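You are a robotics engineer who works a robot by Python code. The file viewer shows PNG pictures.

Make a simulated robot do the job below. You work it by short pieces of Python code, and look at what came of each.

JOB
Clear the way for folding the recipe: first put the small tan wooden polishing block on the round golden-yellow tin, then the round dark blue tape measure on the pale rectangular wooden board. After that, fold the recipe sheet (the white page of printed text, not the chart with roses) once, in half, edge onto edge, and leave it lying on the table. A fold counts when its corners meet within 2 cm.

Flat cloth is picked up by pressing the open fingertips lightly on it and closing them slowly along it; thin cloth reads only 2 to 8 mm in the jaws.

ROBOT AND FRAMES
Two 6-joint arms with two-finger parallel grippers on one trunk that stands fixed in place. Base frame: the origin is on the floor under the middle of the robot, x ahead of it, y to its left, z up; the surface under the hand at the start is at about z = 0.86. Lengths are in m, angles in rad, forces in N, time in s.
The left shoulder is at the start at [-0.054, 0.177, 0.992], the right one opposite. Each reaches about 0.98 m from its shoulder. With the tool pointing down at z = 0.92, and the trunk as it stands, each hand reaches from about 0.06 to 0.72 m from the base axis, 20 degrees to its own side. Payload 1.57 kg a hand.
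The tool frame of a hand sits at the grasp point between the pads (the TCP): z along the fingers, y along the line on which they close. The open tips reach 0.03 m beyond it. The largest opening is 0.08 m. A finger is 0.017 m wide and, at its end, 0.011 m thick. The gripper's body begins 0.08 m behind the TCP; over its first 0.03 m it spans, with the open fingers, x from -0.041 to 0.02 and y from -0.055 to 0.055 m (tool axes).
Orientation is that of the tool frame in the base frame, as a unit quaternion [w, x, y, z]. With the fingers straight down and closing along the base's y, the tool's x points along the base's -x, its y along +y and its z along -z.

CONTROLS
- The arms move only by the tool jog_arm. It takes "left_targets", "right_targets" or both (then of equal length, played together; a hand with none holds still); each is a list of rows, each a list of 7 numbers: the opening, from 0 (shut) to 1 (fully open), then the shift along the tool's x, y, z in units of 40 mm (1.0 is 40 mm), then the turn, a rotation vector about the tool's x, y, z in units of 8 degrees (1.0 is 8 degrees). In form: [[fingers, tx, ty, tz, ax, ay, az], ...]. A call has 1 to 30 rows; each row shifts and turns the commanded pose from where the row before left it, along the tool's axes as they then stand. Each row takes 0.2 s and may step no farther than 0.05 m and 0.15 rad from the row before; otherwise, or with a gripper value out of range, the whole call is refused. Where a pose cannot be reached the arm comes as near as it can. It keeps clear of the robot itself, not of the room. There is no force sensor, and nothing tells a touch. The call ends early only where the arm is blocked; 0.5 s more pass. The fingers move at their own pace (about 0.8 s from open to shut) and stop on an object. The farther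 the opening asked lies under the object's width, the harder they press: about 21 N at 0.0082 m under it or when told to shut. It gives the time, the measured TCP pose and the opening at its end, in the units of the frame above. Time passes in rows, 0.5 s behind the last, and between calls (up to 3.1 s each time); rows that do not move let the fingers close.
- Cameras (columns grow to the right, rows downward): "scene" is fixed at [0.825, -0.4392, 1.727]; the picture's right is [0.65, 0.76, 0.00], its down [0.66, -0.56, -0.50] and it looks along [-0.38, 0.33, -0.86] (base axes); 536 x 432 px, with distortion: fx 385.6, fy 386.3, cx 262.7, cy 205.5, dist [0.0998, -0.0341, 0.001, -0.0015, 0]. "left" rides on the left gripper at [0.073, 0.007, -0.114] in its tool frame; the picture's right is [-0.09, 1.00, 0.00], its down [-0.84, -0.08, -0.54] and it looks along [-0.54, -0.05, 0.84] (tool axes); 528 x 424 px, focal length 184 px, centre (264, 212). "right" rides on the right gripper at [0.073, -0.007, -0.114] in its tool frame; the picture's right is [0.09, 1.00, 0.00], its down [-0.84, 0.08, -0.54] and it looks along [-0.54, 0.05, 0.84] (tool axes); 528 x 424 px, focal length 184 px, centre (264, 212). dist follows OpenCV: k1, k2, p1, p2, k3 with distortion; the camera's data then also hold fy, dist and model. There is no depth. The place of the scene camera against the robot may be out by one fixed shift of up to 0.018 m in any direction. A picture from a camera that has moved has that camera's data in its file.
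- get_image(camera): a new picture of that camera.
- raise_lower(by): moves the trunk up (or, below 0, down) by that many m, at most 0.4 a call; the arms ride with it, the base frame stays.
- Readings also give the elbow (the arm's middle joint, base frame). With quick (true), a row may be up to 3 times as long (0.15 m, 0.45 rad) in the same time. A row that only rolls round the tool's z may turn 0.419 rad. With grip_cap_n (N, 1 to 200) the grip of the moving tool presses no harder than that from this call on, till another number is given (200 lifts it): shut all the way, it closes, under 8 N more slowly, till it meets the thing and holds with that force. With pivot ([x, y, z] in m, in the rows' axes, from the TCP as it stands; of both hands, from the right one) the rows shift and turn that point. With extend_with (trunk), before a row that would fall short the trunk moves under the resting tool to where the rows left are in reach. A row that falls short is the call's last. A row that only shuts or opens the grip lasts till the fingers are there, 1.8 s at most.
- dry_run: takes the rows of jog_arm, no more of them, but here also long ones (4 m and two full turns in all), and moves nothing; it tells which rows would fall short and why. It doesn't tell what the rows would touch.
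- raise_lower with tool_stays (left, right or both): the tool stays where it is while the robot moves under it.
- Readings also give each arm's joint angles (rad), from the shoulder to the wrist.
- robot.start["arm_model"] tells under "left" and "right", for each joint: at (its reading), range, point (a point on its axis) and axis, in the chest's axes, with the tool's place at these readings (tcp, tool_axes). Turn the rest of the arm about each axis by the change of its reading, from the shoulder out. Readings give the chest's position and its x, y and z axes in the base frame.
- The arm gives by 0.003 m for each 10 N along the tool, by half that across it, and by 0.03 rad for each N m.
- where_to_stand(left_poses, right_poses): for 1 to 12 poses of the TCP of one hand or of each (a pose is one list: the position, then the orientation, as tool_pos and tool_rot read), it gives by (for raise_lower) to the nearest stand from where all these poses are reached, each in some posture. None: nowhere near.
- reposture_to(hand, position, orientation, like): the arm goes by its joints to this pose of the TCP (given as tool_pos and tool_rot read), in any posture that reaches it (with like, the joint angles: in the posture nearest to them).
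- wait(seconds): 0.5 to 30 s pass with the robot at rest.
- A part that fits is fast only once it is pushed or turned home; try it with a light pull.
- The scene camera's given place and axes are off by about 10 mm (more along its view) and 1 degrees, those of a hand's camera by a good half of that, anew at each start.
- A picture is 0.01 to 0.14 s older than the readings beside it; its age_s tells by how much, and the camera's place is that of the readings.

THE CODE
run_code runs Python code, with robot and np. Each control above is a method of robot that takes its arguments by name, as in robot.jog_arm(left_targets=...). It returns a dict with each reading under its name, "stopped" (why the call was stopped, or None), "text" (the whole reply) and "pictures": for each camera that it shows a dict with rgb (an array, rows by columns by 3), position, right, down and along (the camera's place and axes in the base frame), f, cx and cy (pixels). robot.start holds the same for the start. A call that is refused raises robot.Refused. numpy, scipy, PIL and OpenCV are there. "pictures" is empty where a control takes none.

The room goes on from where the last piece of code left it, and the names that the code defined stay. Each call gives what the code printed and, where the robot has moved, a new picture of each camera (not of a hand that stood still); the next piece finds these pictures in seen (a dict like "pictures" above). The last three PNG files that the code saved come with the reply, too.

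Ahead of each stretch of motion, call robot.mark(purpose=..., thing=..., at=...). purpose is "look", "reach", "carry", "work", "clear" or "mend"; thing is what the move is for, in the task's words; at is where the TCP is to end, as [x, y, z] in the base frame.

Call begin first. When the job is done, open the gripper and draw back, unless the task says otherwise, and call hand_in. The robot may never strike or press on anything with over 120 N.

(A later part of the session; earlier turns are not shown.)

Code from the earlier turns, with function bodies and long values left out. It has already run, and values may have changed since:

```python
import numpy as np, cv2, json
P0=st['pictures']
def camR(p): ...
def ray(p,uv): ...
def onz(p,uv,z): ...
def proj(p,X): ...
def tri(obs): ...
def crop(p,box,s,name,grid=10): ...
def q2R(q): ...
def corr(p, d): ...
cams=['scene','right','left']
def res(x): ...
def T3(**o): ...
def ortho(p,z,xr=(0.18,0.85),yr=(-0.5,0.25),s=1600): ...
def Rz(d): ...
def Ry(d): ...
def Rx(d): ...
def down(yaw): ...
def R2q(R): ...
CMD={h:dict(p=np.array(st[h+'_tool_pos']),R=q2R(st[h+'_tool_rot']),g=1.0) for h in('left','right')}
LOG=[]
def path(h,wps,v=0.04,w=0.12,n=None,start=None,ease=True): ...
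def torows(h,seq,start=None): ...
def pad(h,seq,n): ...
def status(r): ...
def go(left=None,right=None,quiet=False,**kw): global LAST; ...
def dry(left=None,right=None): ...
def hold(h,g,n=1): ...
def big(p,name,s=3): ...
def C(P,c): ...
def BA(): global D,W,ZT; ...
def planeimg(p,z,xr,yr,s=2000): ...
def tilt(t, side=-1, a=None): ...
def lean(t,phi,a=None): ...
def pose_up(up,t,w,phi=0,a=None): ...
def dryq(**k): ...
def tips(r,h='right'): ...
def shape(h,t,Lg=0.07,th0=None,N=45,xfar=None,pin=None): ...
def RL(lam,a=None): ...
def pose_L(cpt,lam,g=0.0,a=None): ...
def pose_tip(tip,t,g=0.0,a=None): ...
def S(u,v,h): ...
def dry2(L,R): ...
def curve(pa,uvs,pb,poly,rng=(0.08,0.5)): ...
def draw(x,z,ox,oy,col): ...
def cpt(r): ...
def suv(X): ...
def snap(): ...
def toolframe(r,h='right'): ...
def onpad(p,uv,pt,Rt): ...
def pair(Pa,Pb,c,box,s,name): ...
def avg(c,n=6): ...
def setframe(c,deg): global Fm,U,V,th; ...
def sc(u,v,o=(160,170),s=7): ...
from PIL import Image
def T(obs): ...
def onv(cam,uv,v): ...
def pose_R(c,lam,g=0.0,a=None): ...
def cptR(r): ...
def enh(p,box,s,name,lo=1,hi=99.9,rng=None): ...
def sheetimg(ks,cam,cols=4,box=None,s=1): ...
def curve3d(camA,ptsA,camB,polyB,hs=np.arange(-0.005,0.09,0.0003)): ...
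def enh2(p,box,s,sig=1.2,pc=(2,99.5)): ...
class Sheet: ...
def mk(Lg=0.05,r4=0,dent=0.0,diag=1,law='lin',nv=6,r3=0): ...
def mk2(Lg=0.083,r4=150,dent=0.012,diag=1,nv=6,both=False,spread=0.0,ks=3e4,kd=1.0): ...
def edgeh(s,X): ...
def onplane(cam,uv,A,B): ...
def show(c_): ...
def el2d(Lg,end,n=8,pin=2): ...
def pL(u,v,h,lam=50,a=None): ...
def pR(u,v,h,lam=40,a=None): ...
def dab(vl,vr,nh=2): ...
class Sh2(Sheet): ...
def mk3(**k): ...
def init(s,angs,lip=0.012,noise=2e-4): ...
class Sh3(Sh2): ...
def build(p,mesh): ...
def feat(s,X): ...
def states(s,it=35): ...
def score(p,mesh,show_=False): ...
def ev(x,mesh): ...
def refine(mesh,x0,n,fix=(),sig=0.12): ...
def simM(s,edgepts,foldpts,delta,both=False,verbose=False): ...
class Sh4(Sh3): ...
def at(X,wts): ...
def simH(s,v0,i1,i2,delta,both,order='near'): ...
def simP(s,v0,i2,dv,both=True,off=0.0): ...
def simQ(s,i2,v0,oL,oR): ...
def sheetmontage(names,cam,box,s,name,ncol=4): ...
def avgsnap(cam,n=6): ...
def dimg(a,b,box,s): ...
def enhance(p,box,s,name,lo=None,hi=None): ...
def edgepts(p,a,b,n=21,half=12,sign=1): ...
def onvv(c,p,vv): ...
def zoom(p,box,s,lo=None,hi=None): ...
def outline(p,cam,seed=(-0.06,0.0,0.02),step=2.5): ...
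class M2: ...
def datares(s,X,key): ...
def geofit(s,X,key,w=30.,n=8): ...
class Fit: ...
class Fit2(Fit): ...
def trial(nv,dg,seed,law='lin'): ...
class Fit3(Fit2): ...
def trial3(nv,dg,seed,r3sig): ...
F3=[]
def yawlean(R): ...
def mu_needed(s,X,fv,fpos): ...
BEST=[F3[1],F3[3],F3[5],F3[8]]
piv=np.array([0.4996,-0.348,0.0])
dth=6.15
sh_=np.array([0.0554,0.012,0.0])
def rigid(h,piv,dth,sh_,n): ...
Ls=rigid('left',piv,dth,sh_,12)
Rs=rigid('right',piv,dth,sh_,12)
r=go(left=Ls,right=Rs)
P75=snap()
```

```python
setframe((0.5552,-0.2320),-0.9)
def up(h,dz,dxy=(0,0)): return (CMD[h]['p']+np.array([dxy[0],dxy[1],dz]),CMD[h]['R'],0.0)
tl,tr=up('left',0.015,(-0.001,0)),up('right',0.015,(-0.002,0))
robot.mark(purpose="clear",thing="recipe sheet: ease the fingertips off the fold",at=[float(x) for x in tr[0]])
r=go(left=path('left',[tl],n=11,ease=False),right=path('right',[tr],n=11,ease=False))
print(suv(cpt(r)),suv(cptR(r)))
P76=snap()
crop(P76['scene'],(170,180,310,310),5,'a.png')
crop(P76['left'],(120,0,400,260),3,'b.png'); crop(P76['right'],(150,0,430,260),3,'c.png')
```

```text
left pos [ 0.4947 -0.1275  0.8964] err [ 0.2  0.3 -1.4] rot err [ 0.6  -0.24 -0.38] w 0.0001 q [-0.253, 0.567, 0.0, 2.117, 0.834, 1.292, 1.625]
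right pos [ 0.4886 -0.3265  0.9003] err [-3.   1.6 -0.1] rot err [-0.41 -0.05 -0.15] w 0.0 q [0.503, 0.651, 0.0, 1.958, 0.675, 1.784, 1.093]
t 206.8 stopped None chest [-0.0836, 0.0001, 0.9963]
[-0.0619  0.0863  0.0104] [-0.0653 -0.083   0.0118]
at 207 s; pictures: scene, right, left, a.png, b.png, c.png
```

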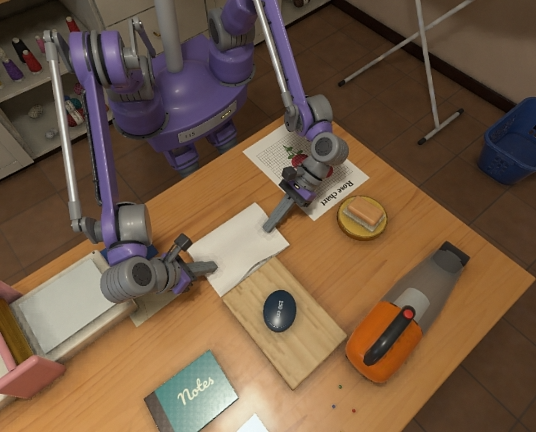

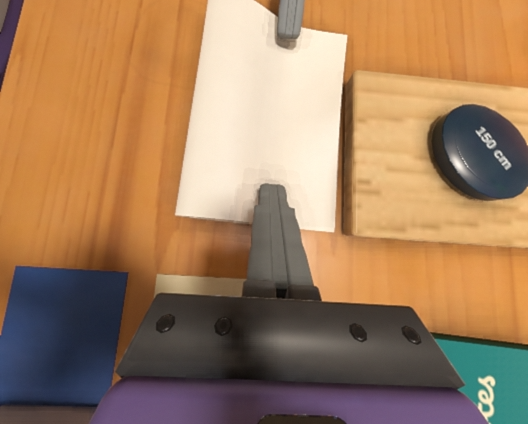

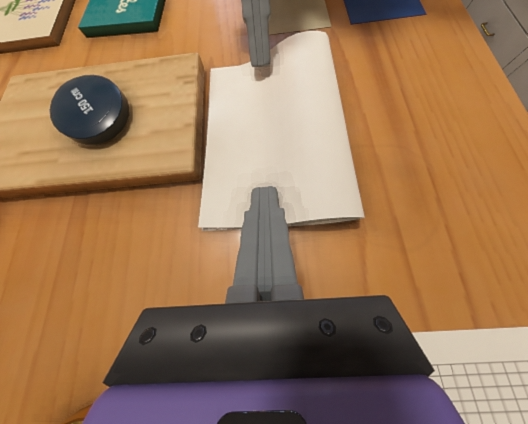

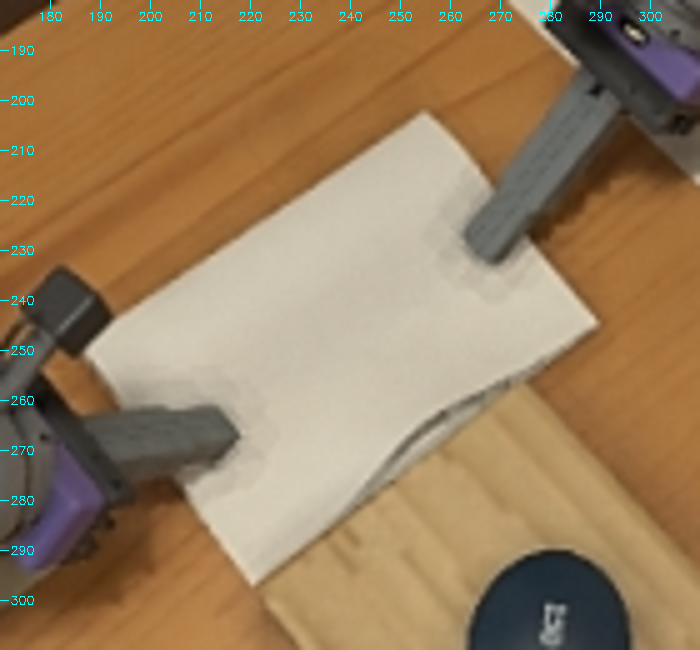

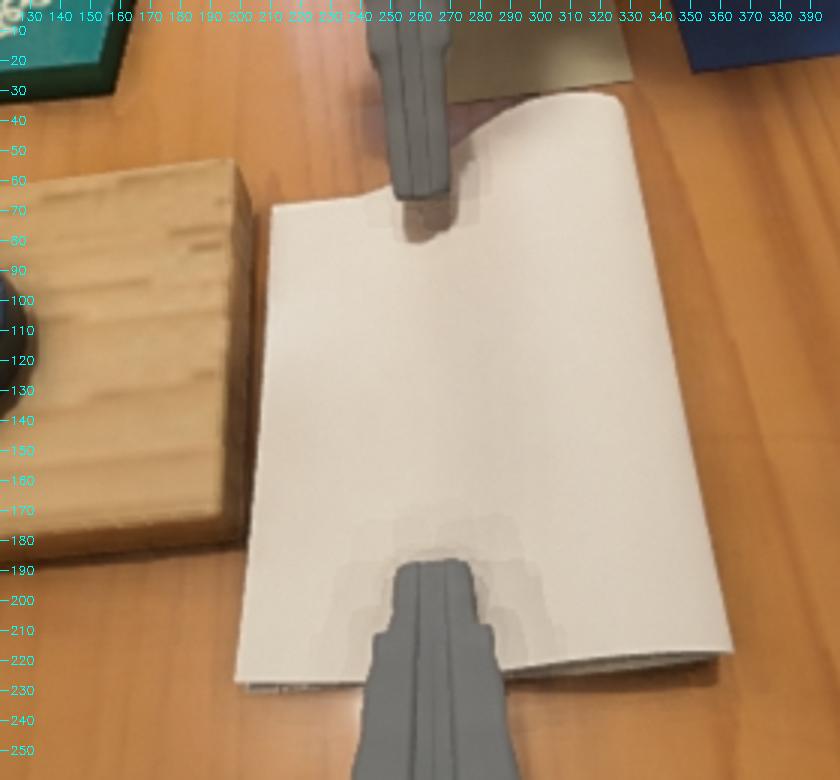

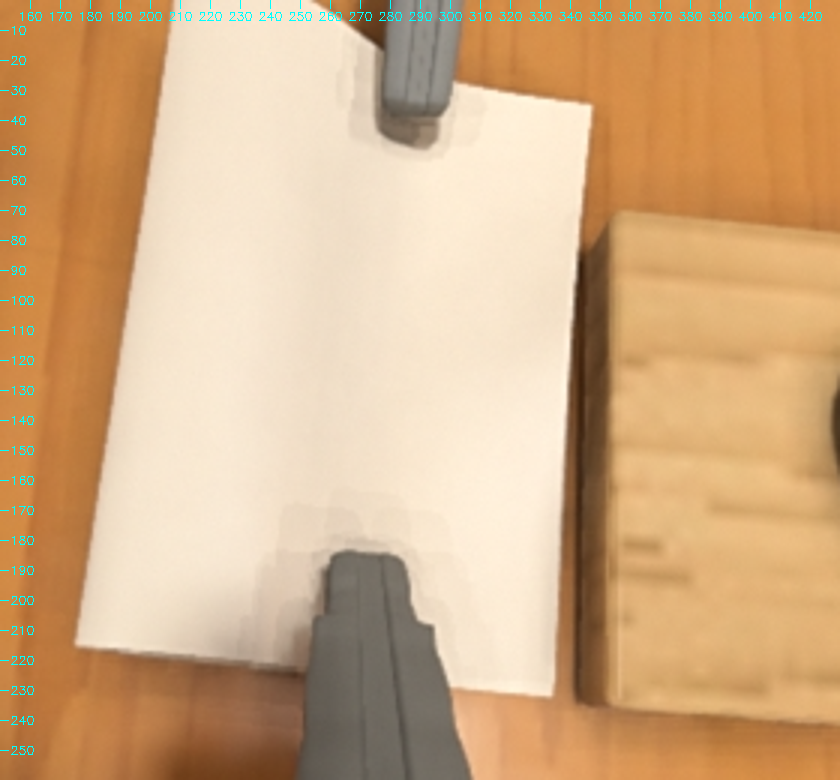

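```python
tl,tr=up('left',0.034),up('right',0.034)
robot.mark(purpose="clear",thing="recipe sheet: ease the fingertips off the fold",at=[float(x) for x in tr[0]])
r=go(left=path('left',[tl],n=18,ease=False),right=path('right',[tr],n=18,ease=False))
print(suv(cpt(r)),suv(cptR(r)))
P77=snap()
crop(P77['scene'],(170,180,310,310),5,'a.png')
crop(P77['left'],(140,20,400,280),3,'b.png'); crop(P77['right'],(150,0,410,260),3,'c.png')
```

```text
left pos [ 0.4949 -0.1286  0.929 ] err [ 0.4 -0.8 -2.8] rot err [ 0.6  -0.24 -0.38] w 0.0001 q [-0.255, 0.51, 0.0, 2.037, 0.834, 1.29, 1.627]
right pos [ 0.4902 -0.3263  0.9338] err [-1.4  1.8 -0.6] rot err [-0.41  0.1  -0.1 ] w 0.0 q [0.506, 0.607, 0.0, 1.88, 0.674, 1.787, 1.089]
t 210.8 stopped None chest [-0.0835, 0.0, 0.9964]
[-0.0616  0.0852  0.043 ] [-0.0637 -0.0827  0.0453]
at 211 s; pictures: scene, right, left, a.png, b.png, c.png
```

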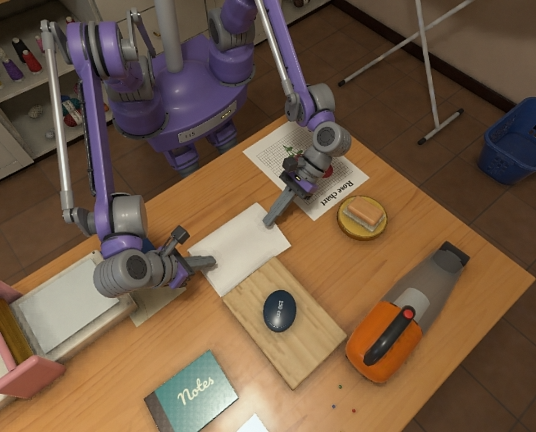

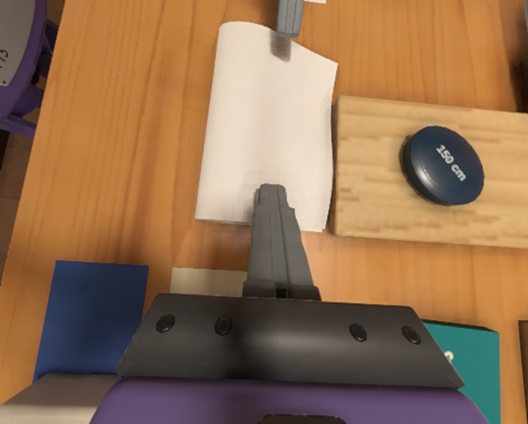

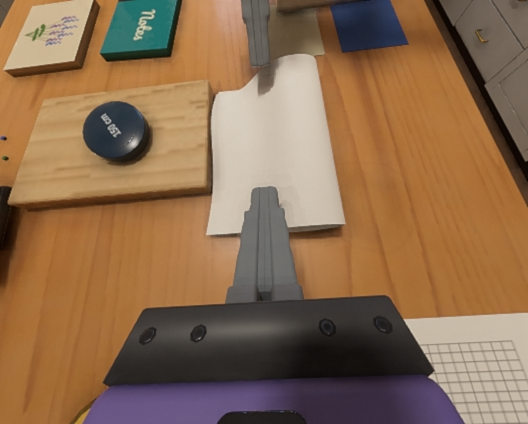

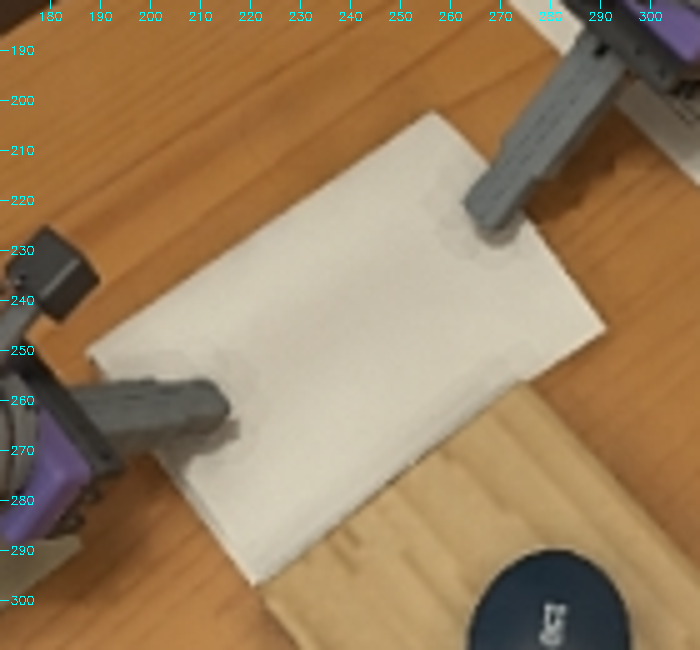

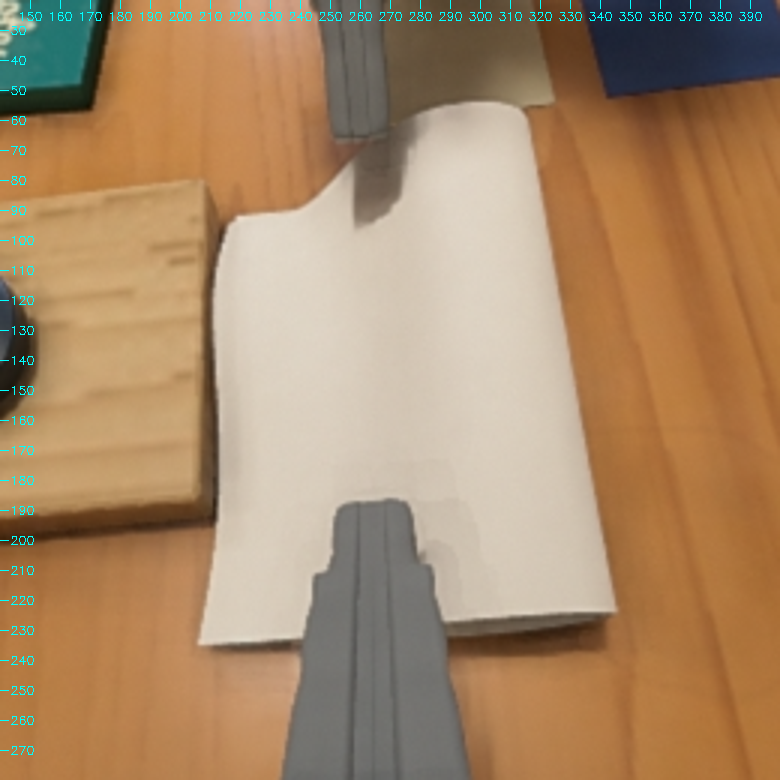

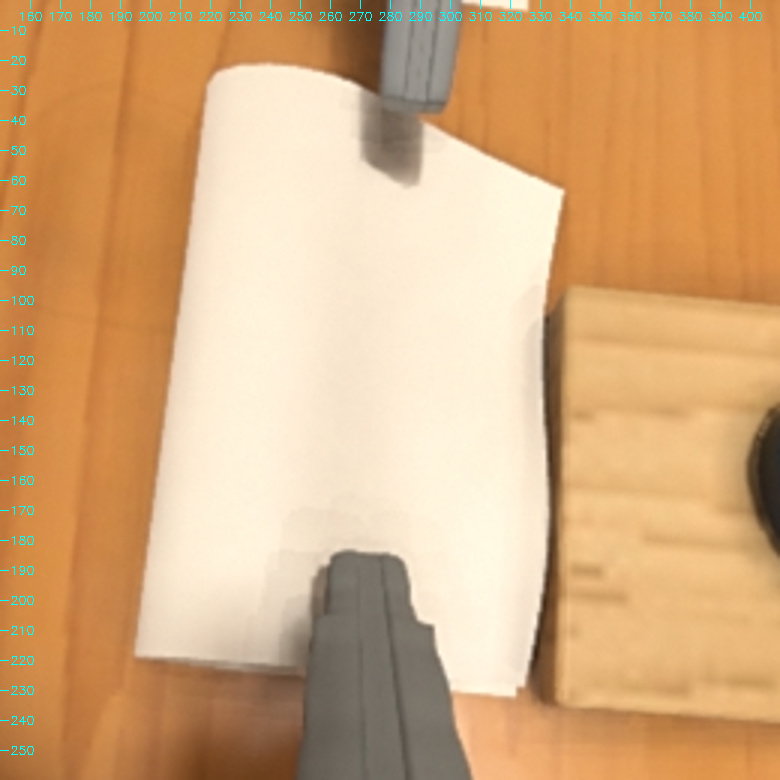

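```python
A77={c:avgsnap(c,6) for c in cams}
cs,cl,cr=C(A77,'scene'),C(A77,'left'),C(A77,'right')
print('flap L',T([(cs,(291.2,245.3)),(cl,(206,235)),(cr,(337.8,63.3))]))
print('flap R',T([(cl,(216,94.5)),(cr,(324.8,229))]))
print('bot R',T([(cl,(219,92)),(cr,(322,231.8))]))
print('fold R',T([(cs,(187.3,250.5)),(cr,(195,219))])); print('fold L',T([(cs,(256.5,202)),(cl,(345.3,223.5)),(cr,(219.3,28))]))
c5=C(P75,'left'); print('bot L before',T([(C(P75,'scene'),(289,244.3)),(c5,(197.3,230.3))]))
print(np.round(np.array([onvv(cr,p,0.108) for p in [(337.8,63.3),(315,52.5),(290,39),(272,30),(255,23),(240,21),(228,22),(219.3,28)]])*1e3))
pr=[(219,92),(240,89.5),(252,78),(270,62),(285,55.5),(298,53.7),(310,55),(316,60)]
print(np.round(np.array([onvv(cl,p,-0.102) for p in pr])*1e3))
w=robot.wait(seconds=8)
A78={c:avgsnap(c,6) for c in cams}
def nrm(a,b,box):
    A=a['rgb'][box[1]:box[3],box[0]:box[2],2].astype(float); B=b['rgb'][box[1]:box[3],box[0]:box[2],2].astype(float); B*=A.mean()/B.mean()
    return np.array(Image.fromarray(np.clip(128+2*(B-A),0,255).astype(np.uint8)).resize((520,520),Image.BICUBIC))
Image.fromarray(np.hstack([nrm(A77['scene'],A78['scene'],(175,180,305,310)),nrm(A77['left'],A78['left'],(140,20,400,280)),nrm(A77['right'],A78['right'],(150,0,410,260))])).save('a.png')
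Image.fromarray(np.hstack([zoom(A78['right'],(290,205,345,245),10),zoom(A78['left'],(195,215,250,255),10)])).save('b.png')
```

```text
flap L (array([0.0076, 0.1044, 0.0067]), ([array([0.3, 0.2]), array([-0.2, -0.6]), array([-0.8, -0.4])],))
flap R (array([ 0.0035, -0.1001, -0.0006]), ([array([-0.2, -0.1]), array([-0.3, -0. ])],))
bot R (array([-0.0004, -0.1035,  0.0001]), ([array([-0.6, -0.1]), array([-0.8, -0.1])],))
fold R (array([-0.1326, -0.103 ,  0.028 ]), ([array([ 0.1, -0. ]), array([-0.1,  0.2])],))
fold L (array([-0.1333,  0.1072,  0.0285]), ([array([-0. ,  0.3]), array([0. , 0.3]), array([-0.5, -0.8])],))
bot L before (array([-0.001 ,  0.105 , -0.0013]), ([array([ 0.2, -0. ]), array([ 0.4, -0.4])],))
[[  10.  108.    3.]
 [ -22.  108.   13.]
 [ -54.  108.   25.]
 [ -75.  108.   32.]
 [ -94.  108.   36.]
 [-110.  108.   36.]
 [-123.  108.   34.]
 [-133.  108.   27.]]
[[  -2. -102.    1.]
 [ -32. -102.    1.]
 [ -51. -102.   16.]
 [ -76. -102.   34.]
 [ -95. -102.   39.]
 [-110. -102.   39.]
 [-125. -102.   36.]
 [-134. -102.   30.]]
at 219 s; pictures: scene, a.png, b.png
```

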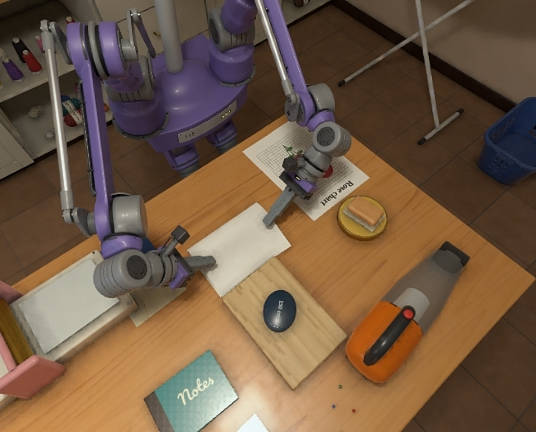

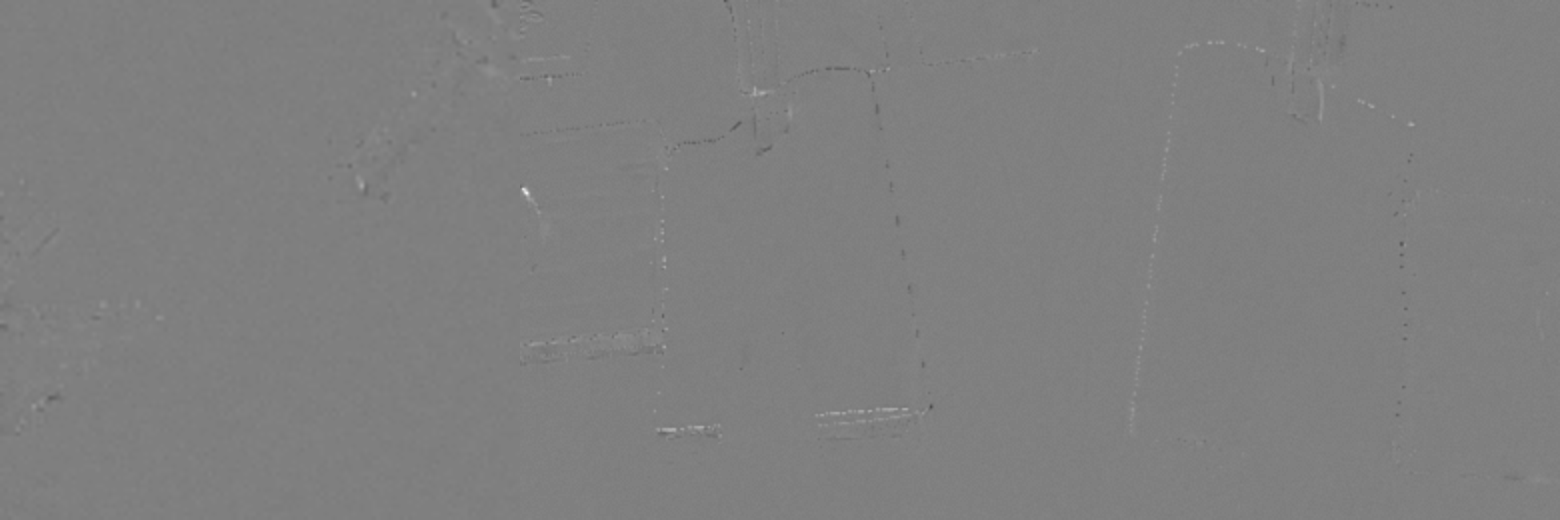

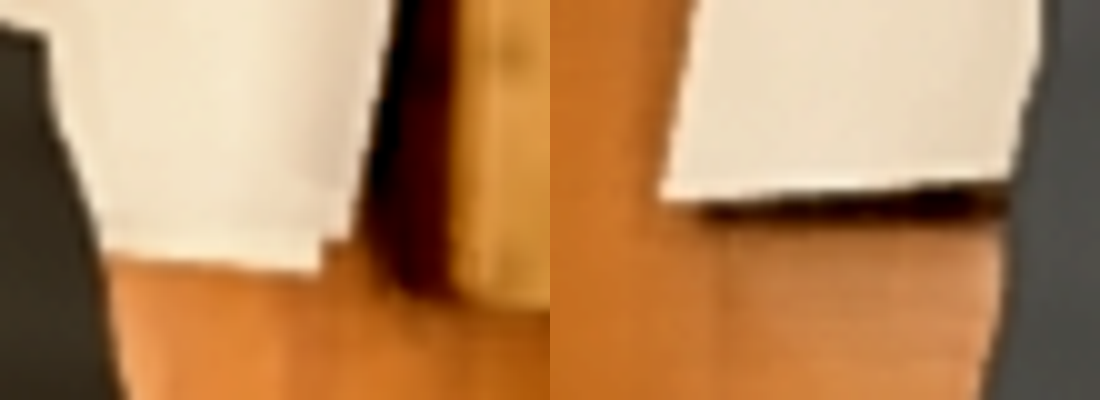

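```python
def away(h,sy):
    p,R=CMD[h]['p'],CMD[h]['R']
    return path(h,[(p+[0,sy*0.006,0.035],R,0.0),(p+[-0.015,sy*0.025,0.085],R,0.6),(p+[-0.04,sy*0.05,0.13],R,1.0)],n=10)
Ls,Rs=away('left',1),away('right',-1)
dry2(Ls,Rs)
robot.mark(purpose="clear",thing="recipe sheet: draw both hands back",at=[float(x) for x in Rs[-1][0]])
r=go(left=Ls,right=Rs)
P79={c:avgsnap(c,4) for c in cams}
Image.fromarray(np.hstack([P0['scene']['rgb'],P79['scene']['rgb']])).resize((1608,648),Image.LANCZOS).save('a.png')
crop(P79['scene'],(170,180,400,400),4,'b.png')
Image.fromarray(np.hstack([P79['left']['rgb'],P79['right']['rgb']])).resize((1584,636),Image.LANCZOS).save('c.png')
```

```text
left pos [ 0.4551 -0.0795  1.0599] err [ 0.6 -1.7 -1.9] rot err [ 0.6  -0.25 -0.02] w 0.0797 q [-0.187, 0.204, 0.0, 1.749, 0.848, 1.333, 1.583]
right pos [ 0.4488 -0.3751  1.0631] err [-2.8  3.  -1.3] rot err [-0.67  0.15  0.01] w 0.0795 q [0.628, 0.473, 0.0, 1.557, 0.646, 1.859, 0.99]
t 221.3 stopped None chest [-0.0835, 0.0001, 0.9963]
at 221 s; pictures: scene, right, left, a.png, b.png, c.png
```

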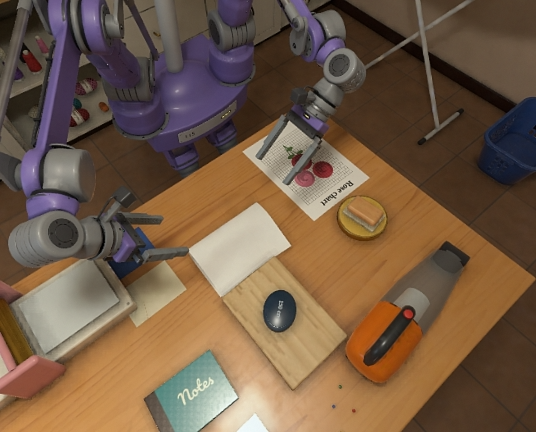

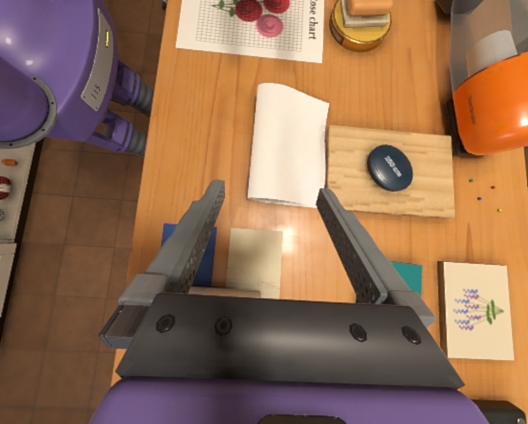

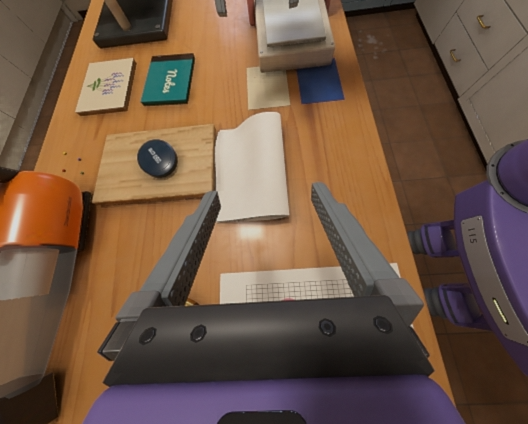

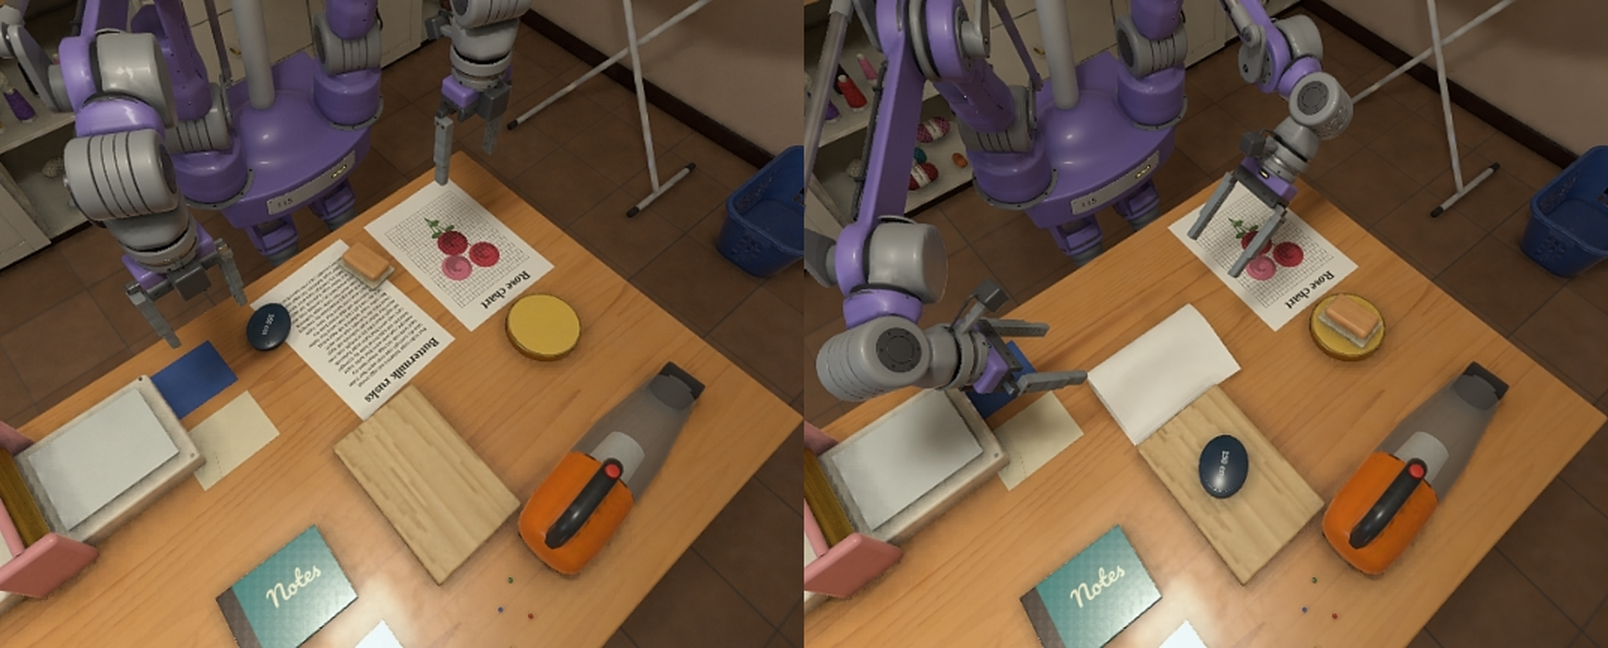

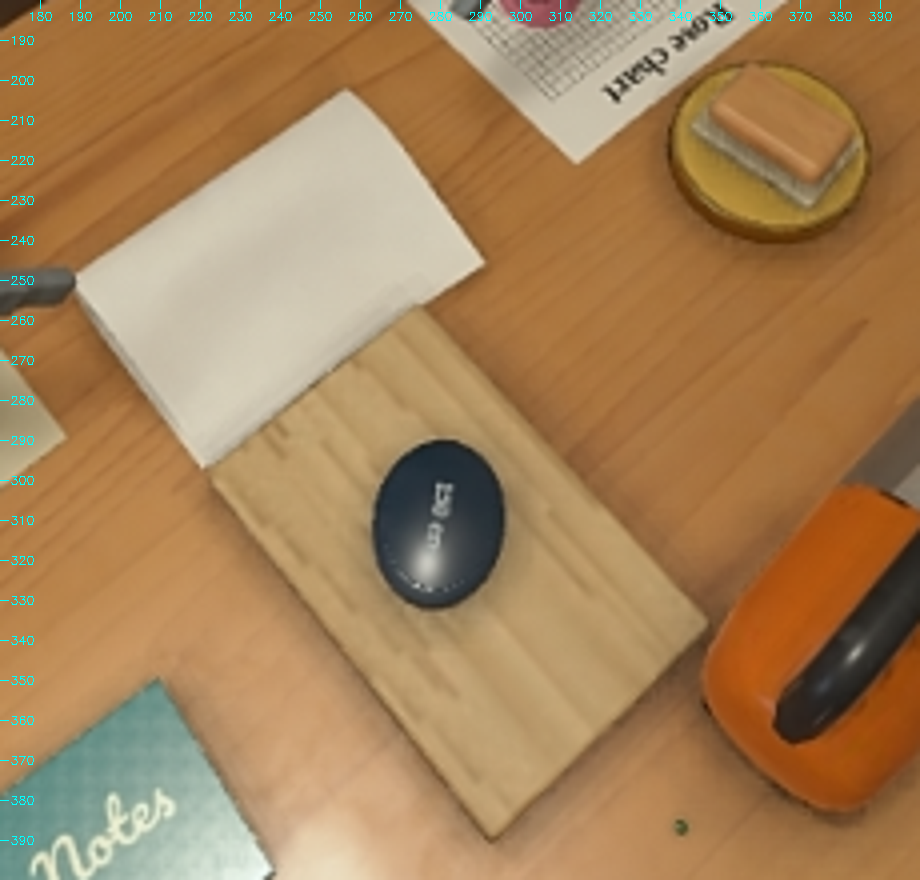

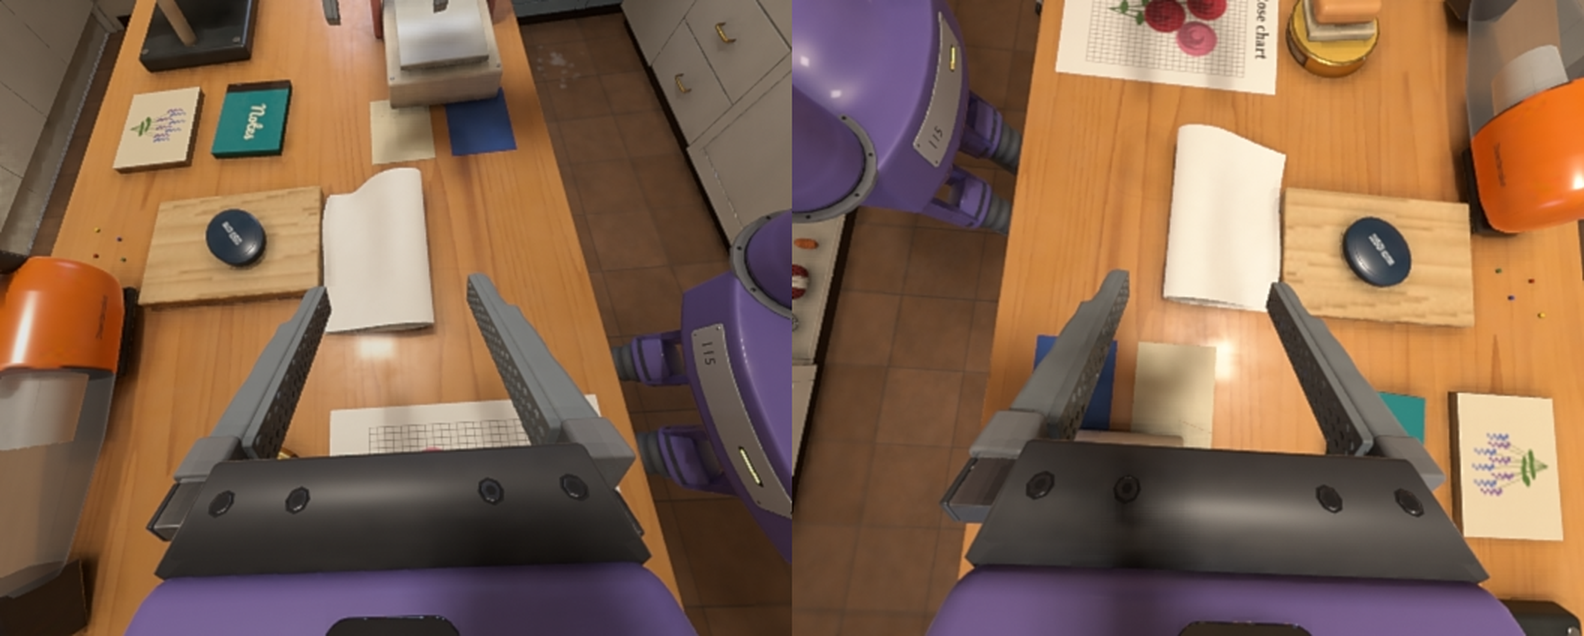

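```python
cl,cr,cs=C(P79,'left'),C(P79,'right'),C(P79,'scene')
Image.fromarray(np.vstack([np.hstack([np.array(Image.fromarray(P79['left']['rgb'][205:230,210:295]).resize((1020,300),Image.BICUBIC)),nrm(A78['scene'],P79['scene'],(175,180,305,310))[::1][:300,:0]]),np.array(Image.fromarray(P79['right']['rgb'][188:213,243:328]).resize((1020,300),Image.BICUBIC))])).save('a.png')
Image.fromarray(nrm(A78['scene'],P79['scene'],(175,180,305,310))).save('b.png')
for n_,X in (('bot L',S(-0.001,0.105,0)),('flap L',S(0.0076,0.1044,0.0067))): print(n_,np.round(proj(cl,X[None]),1))
for n_,X in (('bot R',S(-0.0004,-0.1035,0)),('flap R',S(0.0035,-0.1,0))): print(n_,np.round(proj(cr,X[None]),1))
```

```text
Traceback (most recent call last):
  File "code184", line 2, in <module>
    Image.fromarray(np.vstack([np.hstack([np.array(Image.fromarray(P79['left']['rgb'][205:230,210:295]).resize((1020,300),Image.BICUBIC)),nrm(A78['scene'],P79['scene'],(175,180,305,310))[::1][:300,:0]]),np.array(Image.fromarray(P79['right']['rgb'][188:213,243:328]).resize((1020,300),Image.BICUBIC))])).save('a.png')
                               ~~~~~~~~~^^^^^^^^^^^^^^^^^^^^^^^^^^^^^^^^^^^^^^^^^^^^^^^^^^^^^^^^^^^^^^^^^^^^^^^^^^^^^^^^^^^^^^^^^^^^^^^^^^^^^^^^^^^^^^^^^^^^^^^^^^^^^^^^^^^^^^^^^^^^^^^^^^^^^^^^^^^^^^^^^^
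ValueError: all the input arrays must have same number of dimensions, but the array at index 0 has 3 dimension(s) and the array at index 1 has 2 dimension(s)
at 221 s; pictures: none, as the robot has not moved
```

```python
rs=lambda a:np.array(Image.fromarray(a).resize((1020,300),Image.BICUBIC))
Image.fromarray(np.vstack([rs(P79['left']['rgb'][205:230,210:295]),rs(P79['right']['rgb'][188:213,243:328])])).save('a.png')
Image.fromarray(nrm(A78['scene'],P79['scene'],(175,180,305,310))).save('b.png')
for n_,X in (('bot L',S(-0.001,0.105,0)),('flap L',S(0.0076,0.1044,0.0067))): print(n_,np.round((proj(cl,X[None])-[210,205])*12))
for n_,X in (('bot R',S(-0.0004,-0.1035,0)),('flap R',S(0.0035,-0.1,0))): print(n_,np.round((proj(cr,X[None])-[243,188])*12+[0,300]))
```

```text
bot L [[ 83. 206.]]
flap L [[ 15. 196.]]
bot R [[899. 532.]]
flap R [[924. 512.]]
at 221 s; pictures: a.png, b.png
```

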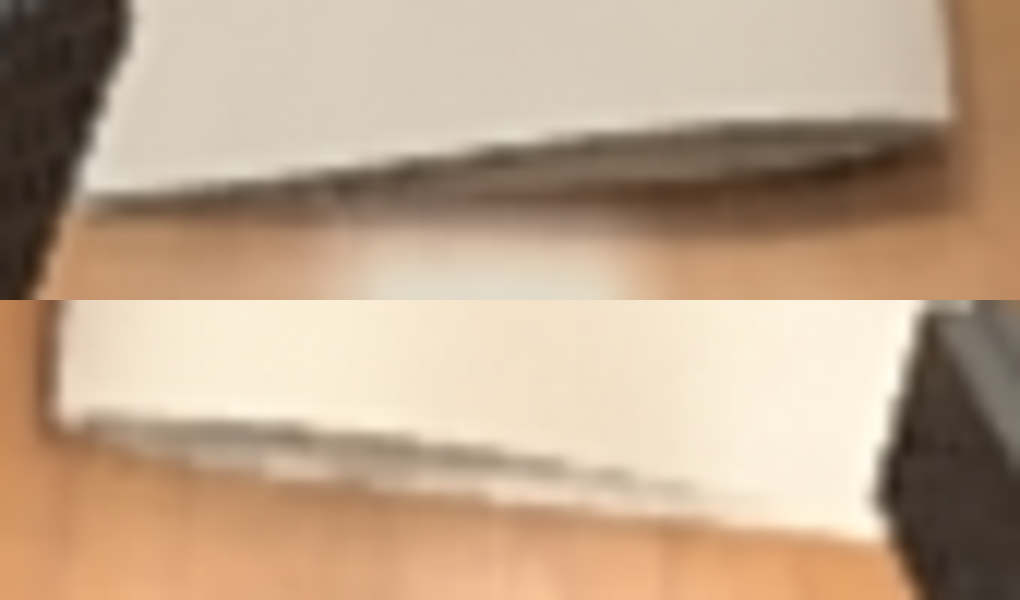

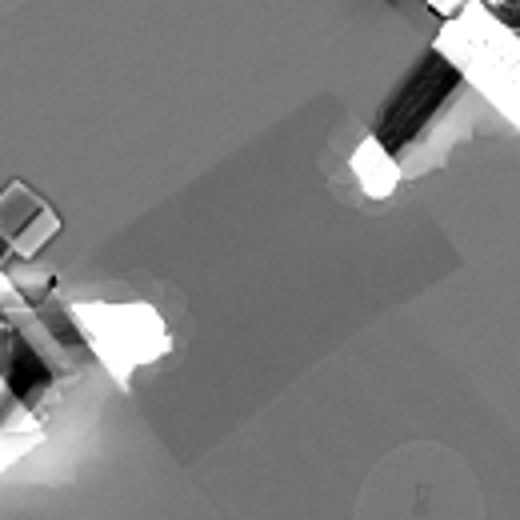

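Request:
hand_in()

```text
Handed in.
```

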